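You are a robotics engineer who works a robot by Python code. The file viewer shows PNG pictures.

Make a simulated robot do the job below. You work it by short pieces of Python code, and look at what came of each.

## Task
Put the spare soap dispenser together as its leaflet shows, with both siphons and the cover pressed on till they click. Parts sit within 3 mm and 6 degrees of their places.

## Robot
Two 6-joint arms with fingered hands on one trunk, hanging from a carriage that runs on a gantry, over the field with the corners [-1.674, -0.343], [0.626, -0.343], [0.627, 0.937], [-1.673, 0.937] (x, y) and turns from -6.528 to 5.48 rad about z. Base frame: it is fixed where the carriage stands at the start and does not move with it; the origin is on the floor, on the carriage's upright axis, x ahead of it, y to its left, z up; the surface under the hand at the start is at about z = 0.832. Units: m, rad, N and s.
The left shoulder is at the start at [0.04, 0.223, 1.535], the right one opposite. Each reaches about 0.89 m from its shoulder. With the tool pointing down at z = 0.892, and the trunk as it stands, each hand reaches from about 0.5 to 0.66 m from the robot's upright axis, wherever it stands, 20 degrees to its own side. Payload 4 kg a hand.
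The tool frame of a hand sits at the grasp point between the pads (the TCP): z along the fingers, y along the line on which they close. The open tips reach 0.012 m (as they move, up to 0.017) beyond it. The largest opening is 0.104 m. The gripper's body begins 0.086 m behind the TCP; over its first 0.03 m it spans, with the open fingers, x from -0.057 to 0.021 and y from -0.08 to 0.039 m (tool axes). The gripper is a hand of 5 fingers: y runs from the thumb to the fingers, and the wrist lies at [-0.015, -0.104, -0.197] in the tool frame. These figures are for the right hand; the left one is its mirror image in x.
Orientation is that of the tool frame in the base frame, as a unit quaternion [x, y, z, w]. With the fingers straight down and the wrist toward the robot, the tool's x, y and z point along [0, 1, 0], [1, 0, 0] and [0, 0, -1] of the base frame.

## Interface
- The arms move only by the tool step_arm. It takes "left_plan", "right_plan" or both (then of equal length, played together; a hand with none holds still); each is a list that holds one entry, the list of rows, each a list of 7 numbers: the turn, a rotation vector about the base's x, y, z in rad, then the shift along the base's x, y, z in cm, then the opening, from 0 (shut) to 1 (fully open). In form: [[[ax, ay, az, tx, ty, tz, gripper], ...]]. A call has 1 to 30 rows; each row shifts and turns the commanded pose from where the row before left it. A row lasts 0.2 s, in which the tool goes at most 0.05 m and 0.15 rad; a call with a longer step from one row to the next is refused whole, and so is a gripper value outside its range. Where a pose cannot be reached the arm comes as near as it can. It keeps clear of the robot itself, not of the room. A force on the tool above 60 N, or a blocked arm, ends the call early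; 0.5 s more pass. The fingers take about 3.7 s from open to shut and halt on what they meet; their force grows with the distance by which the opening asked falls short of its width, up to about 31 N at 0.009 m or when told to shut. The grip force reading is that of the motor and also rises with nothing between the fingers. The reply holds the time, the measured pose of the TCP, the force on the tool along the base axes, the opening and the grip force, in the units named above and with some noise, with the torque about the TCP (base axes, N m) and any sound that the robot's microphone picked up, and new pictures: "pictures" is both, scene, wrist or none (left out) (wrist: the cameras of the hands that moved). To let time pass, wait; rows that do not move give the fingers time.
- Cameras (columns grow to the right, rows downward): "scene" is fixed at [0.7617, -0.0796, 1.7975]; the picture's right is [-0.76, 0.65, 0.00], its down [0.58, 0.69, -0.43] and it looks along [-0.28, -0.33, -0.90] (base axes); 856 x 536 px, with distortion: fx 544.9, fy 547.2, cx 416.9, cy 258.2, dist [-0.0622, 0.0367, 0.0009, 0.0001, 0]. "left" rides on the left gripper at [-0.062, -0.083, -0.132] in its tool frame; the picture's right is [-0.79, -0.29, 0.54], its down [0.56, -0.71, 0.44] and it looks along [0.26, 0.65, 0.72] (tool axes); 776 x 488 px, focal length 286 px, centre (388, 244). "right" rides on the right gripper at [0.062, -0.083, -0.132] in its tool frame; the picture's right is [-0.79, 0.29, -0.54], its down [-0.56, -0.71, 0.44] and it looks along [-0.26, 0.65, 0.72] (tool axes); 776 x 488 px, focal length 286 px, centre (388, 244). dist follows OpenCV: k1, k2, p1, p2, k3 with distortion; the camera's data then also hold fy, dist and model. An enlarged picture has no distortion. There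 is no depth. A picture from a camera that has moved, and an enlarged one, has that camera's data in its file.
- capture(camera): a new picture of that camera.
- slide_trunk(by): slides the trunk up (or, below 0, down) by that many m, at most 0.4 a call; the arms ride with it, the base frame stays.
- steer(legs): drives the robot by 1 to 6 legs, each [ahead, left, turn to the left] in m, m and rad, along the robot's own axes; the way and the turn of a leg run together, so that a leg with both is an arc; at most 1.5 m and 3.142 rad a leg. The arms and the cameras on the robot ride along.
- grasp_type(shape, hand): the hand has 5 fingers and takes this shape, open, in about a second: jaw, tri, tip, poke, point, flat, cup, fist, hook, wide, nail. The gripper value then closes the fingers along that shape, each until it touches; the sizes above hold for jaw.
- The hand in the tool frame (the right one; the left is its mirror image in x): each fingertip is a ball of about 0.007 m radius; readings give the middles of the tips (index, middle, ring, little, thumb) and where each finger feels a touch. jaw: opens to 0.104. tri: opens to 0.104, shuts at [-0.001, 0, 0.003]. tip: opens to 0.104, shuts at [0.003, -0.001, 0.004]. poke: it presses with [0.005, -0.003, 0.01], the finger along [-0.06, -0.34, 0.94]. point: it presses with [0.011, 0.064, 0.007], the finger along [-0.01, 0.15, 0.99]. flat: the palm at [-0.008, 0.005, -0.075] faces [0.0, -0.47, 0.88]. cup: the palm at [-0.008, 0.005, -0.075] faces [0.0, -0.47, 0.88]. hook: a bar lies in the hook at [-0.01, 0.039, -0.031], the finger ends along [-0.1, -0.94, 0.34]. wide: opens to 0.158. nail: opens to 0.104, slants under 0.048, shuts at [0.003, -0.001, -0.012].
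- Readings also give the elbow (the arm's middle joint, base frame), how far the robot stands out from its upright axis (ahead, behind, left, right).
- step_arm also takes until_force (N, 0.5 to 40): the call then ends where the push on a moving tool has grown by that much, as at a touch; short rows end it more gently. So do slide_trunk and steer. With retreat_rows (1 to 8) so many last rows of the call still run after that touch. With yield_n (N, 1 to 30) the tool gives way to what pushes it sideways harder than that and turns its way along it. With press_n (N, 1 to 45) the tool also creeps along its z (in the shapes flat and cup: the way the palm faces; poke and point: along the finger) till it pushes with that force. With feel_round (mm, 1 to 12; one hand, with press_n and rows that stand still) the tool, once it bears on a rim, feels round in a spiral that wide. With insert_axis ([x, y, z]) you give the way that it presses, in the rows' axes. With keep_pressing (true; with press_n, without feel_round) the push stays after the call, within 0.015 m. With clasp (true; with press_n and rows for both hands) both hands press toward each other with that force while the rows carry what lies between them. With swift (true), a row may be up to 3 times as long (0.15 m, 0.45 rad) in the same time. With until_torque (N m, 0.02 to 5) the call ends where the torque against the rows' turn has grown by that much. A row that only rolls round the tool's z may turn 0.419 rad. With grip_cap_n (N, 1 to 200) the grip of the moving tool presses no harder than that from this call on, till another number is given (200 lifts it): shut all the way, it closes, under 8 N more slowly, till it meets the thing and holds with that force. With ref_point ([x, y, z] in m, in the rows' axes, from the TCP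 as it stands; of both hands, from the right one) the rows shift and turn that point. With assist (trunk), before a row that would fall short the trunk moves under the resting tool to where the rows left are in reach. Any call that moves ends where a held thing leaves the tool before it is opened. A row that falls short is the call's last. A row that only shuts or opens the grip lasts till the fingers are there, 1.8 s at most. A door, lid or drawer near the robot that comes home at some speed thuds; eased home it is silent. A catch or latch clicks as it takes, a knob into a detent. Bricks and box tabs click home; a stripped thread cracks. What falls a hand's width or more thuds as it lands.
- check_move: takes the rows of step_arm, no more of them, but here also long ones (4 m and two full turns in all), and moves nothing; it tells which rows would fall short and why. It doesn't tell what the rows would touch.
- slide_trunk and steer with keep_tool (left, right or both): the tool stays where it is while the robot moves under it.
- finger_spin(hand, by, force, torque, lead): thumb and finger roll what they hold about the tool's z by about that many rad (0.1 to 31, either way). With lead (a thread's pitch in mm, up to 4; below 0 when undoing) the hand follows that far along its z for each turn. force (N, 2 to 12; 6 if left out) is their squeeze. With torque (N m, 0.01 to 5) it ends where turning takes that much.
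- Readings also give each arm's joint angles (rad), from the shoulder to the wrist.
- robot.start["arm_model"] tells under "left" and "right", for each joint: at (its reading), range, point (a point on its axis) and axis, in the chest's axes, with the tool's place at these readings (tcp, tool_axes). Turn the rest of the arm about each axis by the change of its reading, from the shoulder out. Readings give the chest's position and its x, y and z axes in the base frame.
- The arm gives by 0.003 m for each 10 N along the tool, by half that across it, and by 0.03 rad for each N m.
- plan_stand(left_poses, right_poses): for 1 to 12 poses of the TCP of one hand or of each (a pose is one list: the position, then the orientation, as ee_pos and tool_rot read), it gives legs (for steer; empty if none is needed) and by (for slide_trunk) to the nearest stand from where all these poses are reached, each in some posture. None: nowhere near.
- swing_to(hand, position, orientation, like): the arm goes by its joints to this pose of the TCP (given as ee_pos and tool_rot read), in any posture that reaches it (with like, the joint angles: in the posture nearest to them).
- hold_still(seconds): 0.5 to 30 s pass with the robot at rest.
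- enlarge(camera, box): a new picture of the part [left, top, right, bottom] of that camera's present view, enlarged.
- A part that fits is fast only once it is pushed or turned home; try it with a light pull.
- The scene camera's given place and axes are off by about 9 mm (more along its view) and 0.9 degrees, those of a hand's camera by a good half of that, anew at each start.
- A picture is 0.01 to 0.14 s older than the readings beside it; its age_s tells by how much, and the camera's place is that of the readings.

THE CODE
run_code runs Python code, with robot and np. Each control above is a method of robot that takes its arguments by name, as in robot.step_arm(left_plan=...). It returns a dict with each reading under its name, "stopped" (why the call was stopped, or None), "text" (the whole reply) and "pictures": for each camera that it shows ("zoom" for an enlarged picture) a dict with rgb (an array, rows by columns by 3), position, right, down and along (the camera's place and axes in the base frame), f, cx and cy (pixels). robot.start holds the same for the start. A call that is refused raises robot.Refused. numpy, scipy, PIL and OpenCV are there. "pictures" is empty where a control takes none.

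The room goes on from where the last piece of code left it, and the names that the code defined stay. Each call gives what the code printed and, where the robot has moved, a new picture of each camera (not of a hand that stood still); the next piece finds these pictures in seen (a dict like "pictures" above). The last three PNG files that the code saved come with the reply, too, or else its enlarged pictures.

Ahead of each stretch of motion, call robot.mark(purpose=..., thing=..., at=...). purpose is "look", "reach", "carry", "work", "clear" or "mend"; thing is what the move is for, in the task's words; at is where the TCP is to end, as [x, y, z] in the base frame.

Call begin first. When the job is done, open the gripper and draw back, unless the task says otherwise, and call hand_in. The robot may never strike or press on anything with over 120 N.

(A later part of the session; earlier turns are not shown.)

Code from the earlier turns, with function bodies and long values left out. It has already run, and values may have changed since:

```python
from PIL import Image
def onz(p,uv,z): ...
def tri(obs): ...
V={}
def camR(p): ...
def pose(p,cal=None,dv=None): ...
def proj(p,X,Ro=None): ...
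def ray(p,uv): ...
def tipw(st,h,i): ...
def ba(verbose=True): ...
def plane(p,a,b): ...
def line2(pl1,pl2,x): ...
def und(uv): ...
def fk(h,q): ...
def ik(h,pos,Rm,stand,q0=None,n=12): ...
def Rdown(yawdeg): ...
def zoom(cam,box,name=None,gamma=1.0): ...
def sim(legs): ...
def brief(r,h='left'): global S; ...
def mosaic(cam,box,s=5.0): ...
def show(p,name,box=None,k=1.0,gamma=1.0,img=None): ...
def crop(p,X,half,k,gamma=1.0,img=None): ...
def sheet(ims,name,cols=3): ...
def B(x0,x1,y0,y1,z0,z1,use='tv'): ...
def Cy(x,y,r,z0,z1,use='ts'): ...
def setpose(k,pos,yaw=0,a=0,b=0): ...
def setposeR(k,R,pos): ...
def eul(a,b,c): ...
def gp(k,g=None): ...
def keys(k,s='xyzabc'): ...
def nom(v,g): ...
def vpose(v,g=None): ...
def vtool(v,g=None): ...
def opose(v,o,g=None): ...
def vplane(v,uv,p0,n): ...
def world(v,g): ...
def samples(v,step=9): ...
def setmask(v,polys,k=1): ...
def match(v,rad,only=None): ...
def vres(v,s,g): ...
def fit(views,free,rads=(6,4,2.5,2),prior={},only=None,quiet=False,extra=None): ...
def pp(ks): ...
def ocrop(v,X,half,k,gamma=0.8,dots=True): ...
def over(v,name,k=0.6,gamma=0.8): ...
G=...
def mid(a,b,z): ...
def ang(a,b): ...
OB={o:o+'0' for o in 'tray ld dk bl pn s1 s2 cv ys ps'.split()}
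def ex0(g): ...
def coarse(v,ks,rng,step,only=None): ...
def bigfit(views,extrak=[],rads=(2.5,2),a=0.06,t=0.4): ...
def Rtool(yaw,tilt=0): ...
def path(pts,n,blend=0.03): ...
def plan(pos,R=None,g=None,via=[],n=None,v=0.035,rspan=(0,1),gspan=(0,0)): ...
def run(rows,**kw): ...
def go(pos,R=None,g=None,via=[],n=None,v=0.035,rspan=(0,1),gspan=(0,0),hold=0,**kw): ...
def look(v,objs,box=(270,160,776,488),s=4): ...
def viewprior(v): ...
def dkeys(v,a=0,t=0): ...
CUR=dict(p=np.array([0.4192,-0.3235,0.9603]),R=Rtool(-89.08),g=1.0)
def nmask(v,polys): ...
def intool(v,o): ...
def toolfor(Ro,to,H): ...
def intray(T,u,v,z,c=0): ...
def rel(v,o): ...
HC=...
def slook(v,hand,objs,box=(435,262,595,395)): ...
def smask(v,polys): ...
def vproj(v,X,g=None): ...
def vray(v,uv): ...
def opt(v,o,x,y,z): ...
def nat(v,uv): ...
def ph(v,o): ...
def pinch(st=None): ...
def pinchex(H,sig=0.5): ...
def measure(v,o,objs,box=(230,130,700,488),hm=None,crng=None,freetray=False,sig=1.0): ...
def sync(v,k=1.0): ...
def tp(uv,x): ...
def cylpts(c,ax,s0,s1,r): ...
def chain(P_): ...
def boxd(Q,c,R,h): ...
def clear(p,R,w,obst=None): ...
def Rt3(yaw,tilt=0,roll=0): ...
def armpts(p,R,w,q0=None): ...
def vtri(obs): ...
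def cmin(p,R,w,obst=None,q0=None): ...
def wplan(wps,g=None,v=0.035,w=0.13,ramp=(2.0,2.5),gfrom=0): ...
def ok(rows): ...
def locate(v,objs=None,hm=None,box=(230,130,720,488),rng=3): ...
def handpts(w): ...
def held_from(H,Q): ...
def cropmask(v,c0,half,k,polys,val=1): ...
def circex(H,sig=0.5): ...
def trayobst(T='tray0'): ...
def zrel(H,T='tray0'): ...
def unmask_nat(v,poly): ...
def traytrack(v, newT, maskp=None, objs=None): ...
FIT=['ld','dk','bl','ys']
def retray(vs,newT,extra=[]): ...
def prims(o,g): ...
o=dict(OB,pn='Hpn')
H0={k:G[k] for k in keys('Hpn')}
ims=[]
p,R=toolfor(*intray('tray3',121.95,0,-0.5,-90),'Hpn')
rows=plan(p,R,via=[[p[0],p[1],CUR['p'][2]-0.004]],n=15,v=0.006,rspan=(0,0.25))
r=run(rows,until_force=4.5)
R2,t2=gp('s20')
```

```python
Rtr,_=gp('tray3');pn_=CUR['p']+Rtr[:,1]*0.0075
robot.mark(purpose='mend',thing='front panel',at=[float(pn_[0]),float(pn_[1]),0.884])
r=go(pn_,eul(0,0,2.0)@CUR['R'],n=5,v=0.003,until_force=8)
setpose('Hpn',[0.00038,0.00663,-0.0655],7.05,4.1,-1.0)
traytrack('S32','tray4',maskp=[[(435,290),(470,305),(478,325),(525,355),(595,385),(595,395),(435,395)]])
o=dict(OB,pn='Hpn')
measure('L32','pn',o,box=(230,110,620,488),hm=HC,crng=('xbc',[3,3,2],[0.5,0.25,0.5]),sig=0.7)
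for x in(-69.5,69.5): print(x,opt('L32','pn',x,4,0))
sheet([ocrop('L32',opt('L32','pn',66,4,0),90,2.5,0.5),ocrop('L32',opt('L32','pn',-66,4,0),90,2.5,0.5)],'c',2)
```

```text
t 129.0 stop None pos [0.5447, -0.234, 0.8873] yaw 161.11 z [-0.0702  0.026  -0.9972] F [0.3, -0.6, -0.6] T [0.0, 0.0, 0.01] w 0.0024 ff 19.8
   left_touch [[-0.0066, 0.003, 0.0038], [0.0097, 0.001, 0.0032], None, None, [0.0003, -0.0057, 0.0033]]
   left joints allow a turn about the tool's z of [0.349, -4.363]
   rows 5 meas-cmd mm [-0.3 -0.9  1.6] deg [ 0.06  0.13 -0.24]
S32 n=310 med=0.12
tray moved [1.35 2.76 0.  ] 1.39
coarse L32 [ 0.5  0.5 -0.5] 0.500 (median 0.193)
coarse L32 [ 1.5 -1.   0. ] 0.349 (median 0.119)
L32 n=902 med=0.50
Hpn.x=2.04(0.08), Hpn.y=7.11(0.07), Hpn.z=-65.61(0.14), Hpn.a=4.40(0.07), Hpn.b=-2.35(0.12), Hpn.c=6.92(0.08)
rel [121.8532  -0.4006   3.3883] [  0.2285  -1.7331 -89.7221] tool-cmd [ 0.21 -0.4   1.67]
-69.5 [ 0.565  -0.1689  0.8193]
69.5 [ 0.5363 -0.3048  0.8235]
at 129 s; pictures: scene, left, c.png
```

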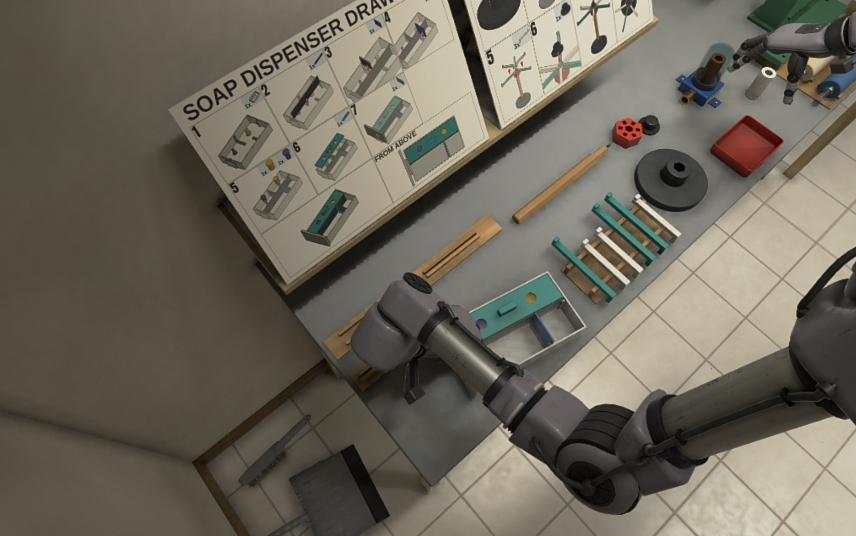

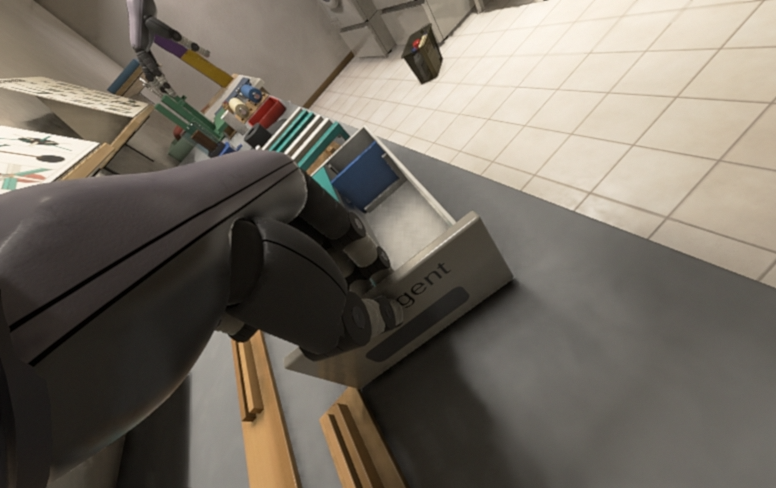

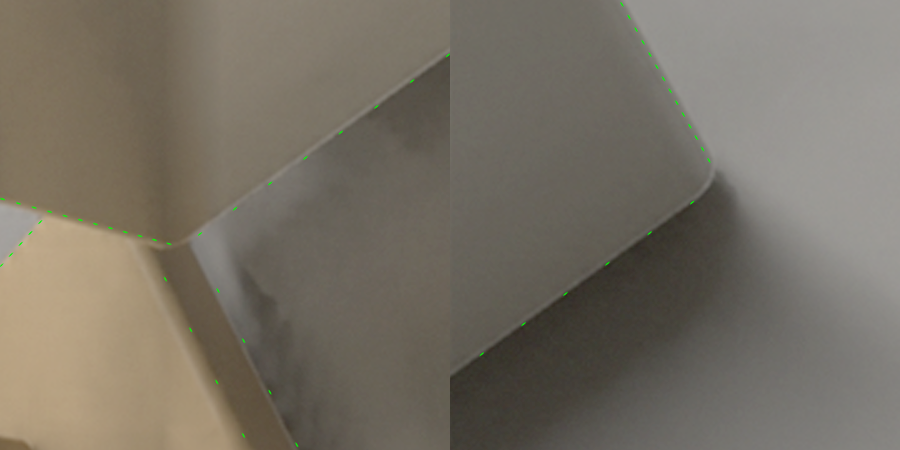

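```python
sync('L32',1.0)
p,R=toolfor(*intray('tray4',121.85,1.5,-2.0,-89.7),'Hpn');print(p-CUR['p'])
robot.mark(purpose='work',thing='front panel',at=[float(a) for a in p])
r=go(p,R,via=[[p[0],p[1],CUR['p'][2]-0.001]],n=6,v=0.002,rspan=(0,0.7),until_force=8)
measure('L33','pn',o,box=(230,110,620,488),hm=HC,crng=('xbc',[3,3,2],[0.5,0.25,0.5]),sig=0.7)
for x in(-69.5,69.5): print(x,opt('L33','pn',x,4,0))
sheet([ocrop('L33',opt('L33','pn',66,4,0),90,2.5,0.5),ocrop('L33',opt('L33','pn',-66,4,0),90,2.5,0.5)],'c',2)
```

```text
[ 0.0002 -0.0001 -0.0053]
t 130.4 stop None pos [0.5444, -0.2341, 0.8831] yaw 161.65 z [-0.0686  0.0541 -0.9962] F [-0.2, 0.8, 4.0] T [0.0, 0.06, -0.04] w 0.0024 ff 20.2
   left_touch [[-0.0072, 0.0027, 0.0036], [0.0085, 0.0008, 0.0028], None, None, [0.0002, -0.006, 0.0027]]
   left joints allow a turn about the tool's z of [0.349, -4.363]
   rows 6 meas-cmd mm [-1.  -0.5  1.1] deg [-0.08  0.09  0.5 ]
coarse L33 [ 0.  0. -1.] 0.458 (median 0.184)
coarse L33 [ 0.5  0.  -1. ] 0.357 (median 0.096)
L33 n=805 med=0.56
Hpn.x=2.23(0.07), Hpn.y=6.46(0.06), Hpn.z=-65.39(0.13), Hpn.a=3.75(0.08), Hpn.b=-2.42(0.12), Hpn.c=6.60(0.07)
rel [120.8406   1.5683  -0.685 ] [ -0.7159  -0.0913 -89.4557] tool-cmd [-0.27  0.25  1.04]
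-69.5 [ 0.5641 -0.1666  0.8172]
69.5 [ 0.536  -0.3028  0.8174]
at 130 s; pictures: scene, left, c.png
```

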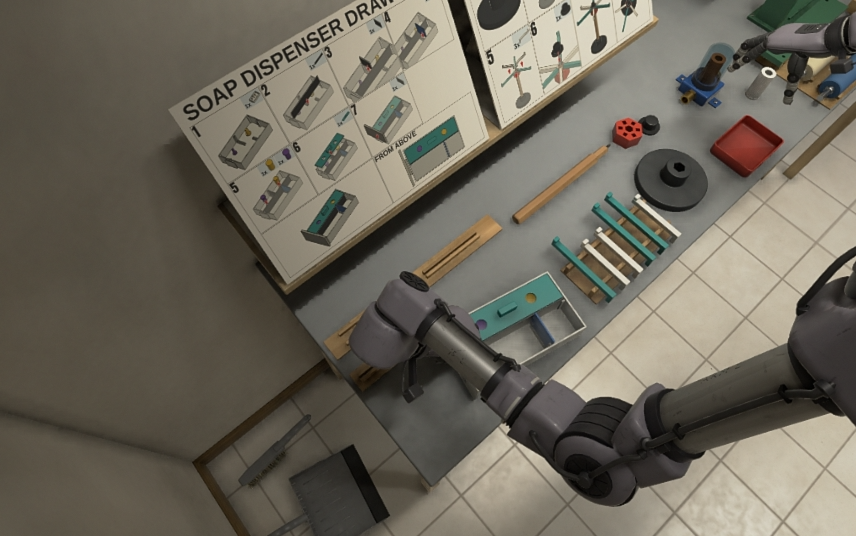

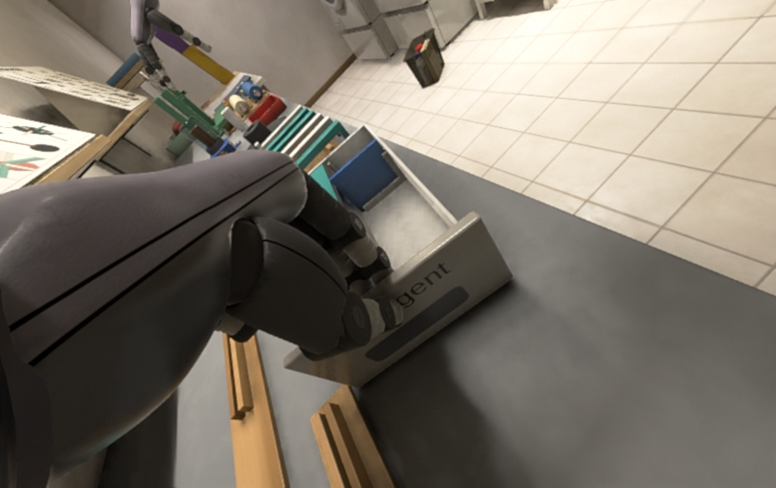

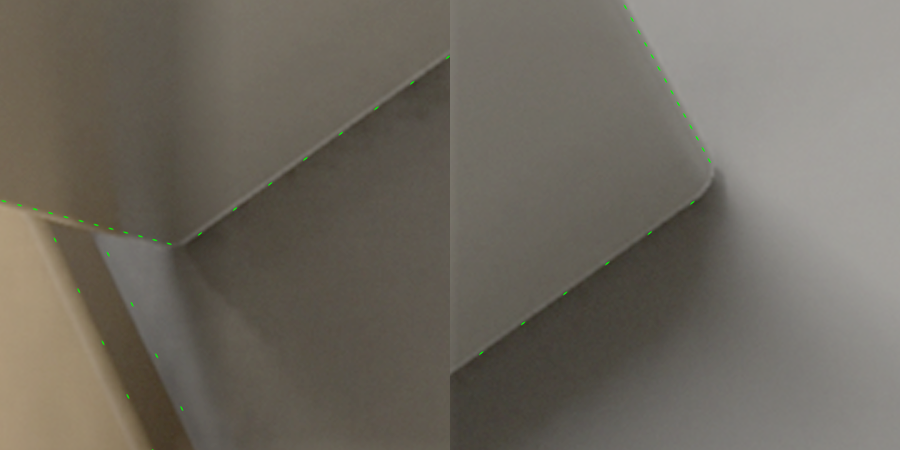

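```python
pe=np.array([0.635,-0.15,0.965])
robot.mark(purpose='clear',thing='front panel',at=[float(a) for a in pe])
r=run([[0,0,0,0,0,0.08,0.18]]+[[0]*6+[0.18]])
assert not any(r.get('left_touch') or [])
c=CUR['p'].copy();rows,poses=wplan([(c+[0,0,0.03],CUR['R']),(pe,Rt3(-192,0))],g=1.0,v=[0.016,0.025],gfrom=2);ok(rows)
r=run(rows+[[0]*6+[1.0]])
setposeR('pn1',*intray('tray4',121.8,0,0,-90));OB['pn']='pn1';FIT.append('pn')
traytrack('S34','tray5')
for n,ks in(('ld','xyc'),('bl','xyc'),('cv','xyc'),('pn','xyzc')):
    fit(['S34'],keys(OB[n],ks),rads=(3,2,2),only=[n],quiet=True);print(n,*rel('S34',n))
show(V['S34'],'final',gamma=0.8)
```

```text
t 132.0 stop None pos [0.5456, -0.2339, 0.8818] yaw 161.66 z [-0.0681  0.0569 -0.9961] F [0.1, 0.2, -0.3] T [-0.01, -0.01, 0.03] w 0.0198 ff 0.1
   left joints allow a turn about the tool's z of [0.349, -4.363]
   rows 2 meas-cmd mm [ 0.2 -0.3 -1. ] deg [0.08 0.06 0.49]
t 134.5 stop None pos [0.6342, -0.1515, 0.9638] yaw 168.23 z [ 0.  0. -1.] F [0.5, 0.0, 0.7] T [0.0, 0.0, 0.02] w 0.0964 ff 0.0
   left joints allow a turn about the tool's z of [0.698, -0.698]
   rows 11 meas-cmd mm [-0.8 -1.5 -1.2] deg [-0.   -0.    0.23]
S34 n=502 med=0.21
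tray moved [0.14 0.82 0.  ] 0.39
ld [-0.6115 -3.9153  3.1588] [0.     0.     0.0811]
bl [-40.2285  27.9389   3.1588] [  0.       0.     -90.1594]
cv [ -0.1053 -32.7481  45.    ] [0.     0.     0.0324]
pn [120.5968  -1.067   -4.1709] [  0.       0.     -90.0902]
at 136 s; pictures: scene, left, final.png
```

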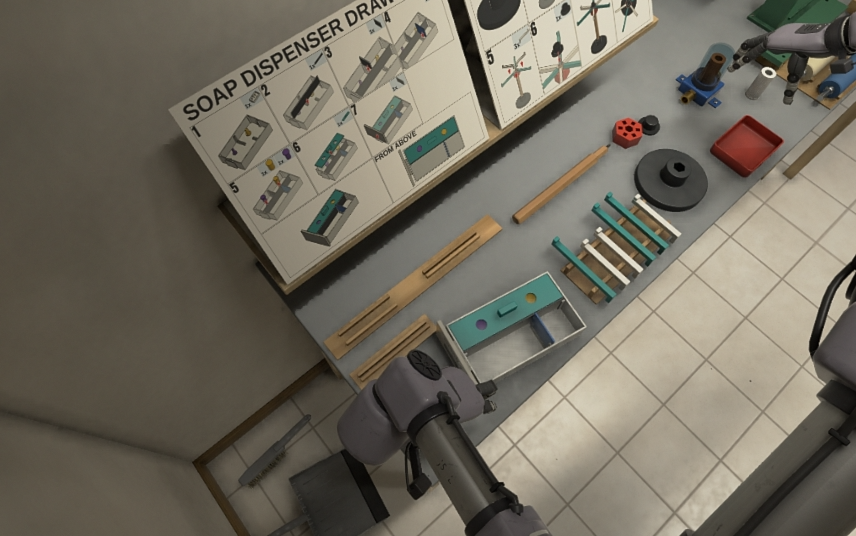

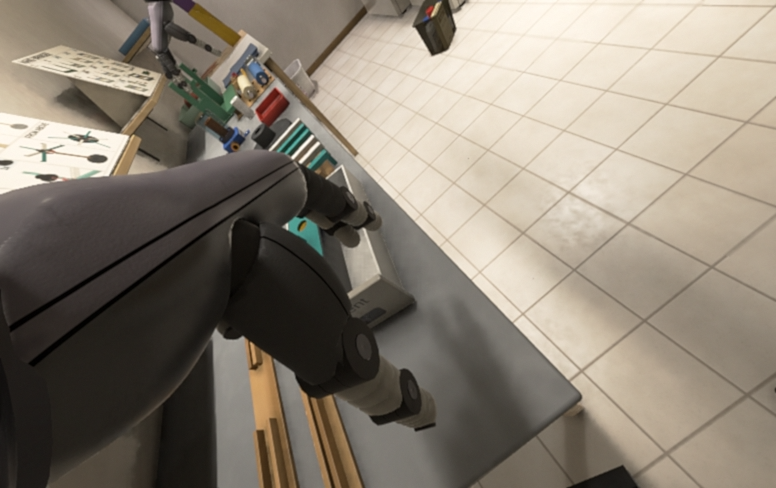

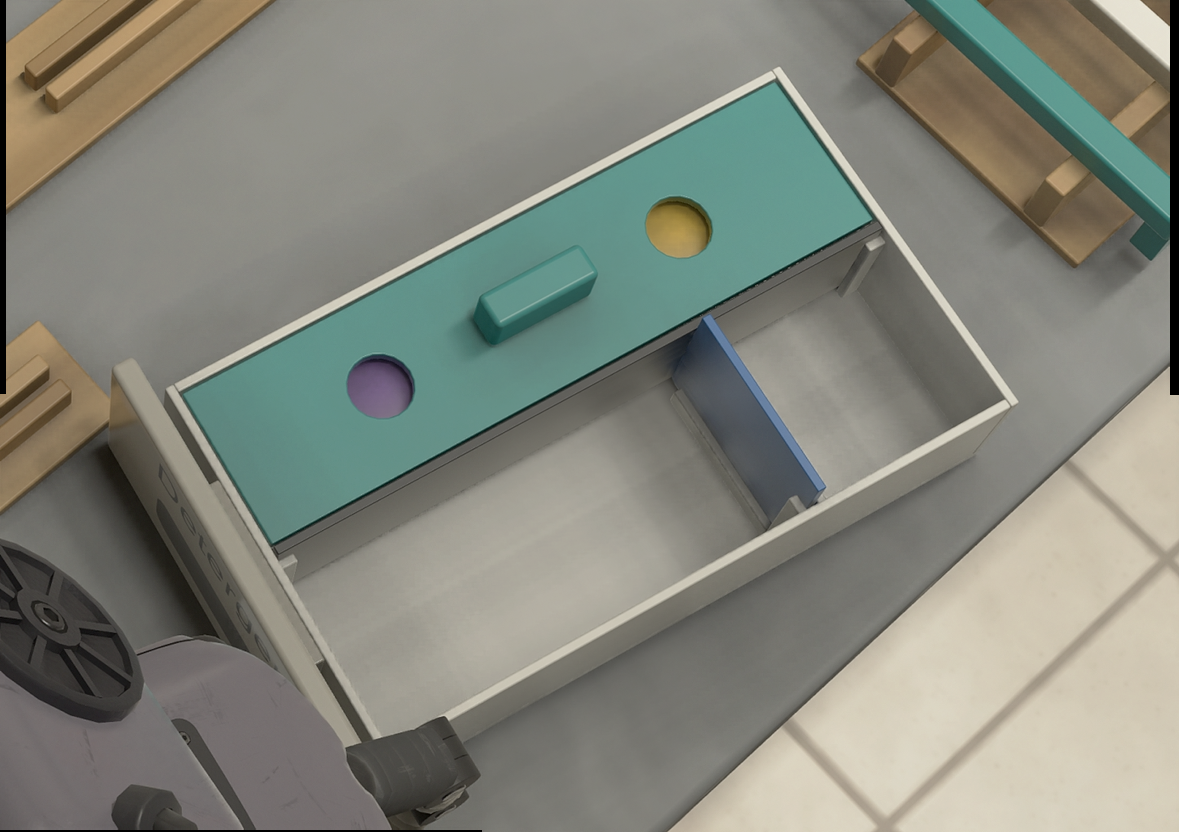

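```python
setposeR(OB['pn'],*intray('tray5',121.8,0,0,-90))
look('L35',OB,box=(270,150,450,350),s=5);nmask('L35',[[(0,185),(260,143),(300,158),(385,210),(385,232),(360,250),(335,245),(320,225),(305,218),(285,225),(325,258),(350,295),(355,315),(380,335),(440,400),(440,435),(0,488)]])
coarse('L35',keys('dL35','xyz'),2.5,0.5,only=['tray','cv']);fit(['L35'],keys('dL35'),rads=(4,2),only=['tray','cv'])
fit(['L35','S34'],keys(OB['pn']),rads=(5,3,2),only=['pn']);print(rel('S34','pn'))
sheet([ocrop('L35',opt('L35','pn',-60,0,35),230,1,0.6)],'c',1)
```

```text
coarse L35 [-0.5  1.   0. ] 0.495 (median 0.249)
L35 n=164 med=0.31
L35 n=57 med=0.13 S34 n=88 med=0.19
(array([121.1041,  -0.1934,   0.2615]), array([ -0.368 ,  -0.1614, -89.9769]))
at 140 s; pictures: c.png
```

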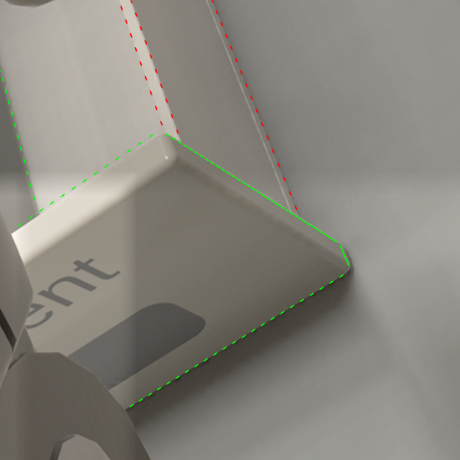

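Request:
hand_in()

```text
Handed in.
```

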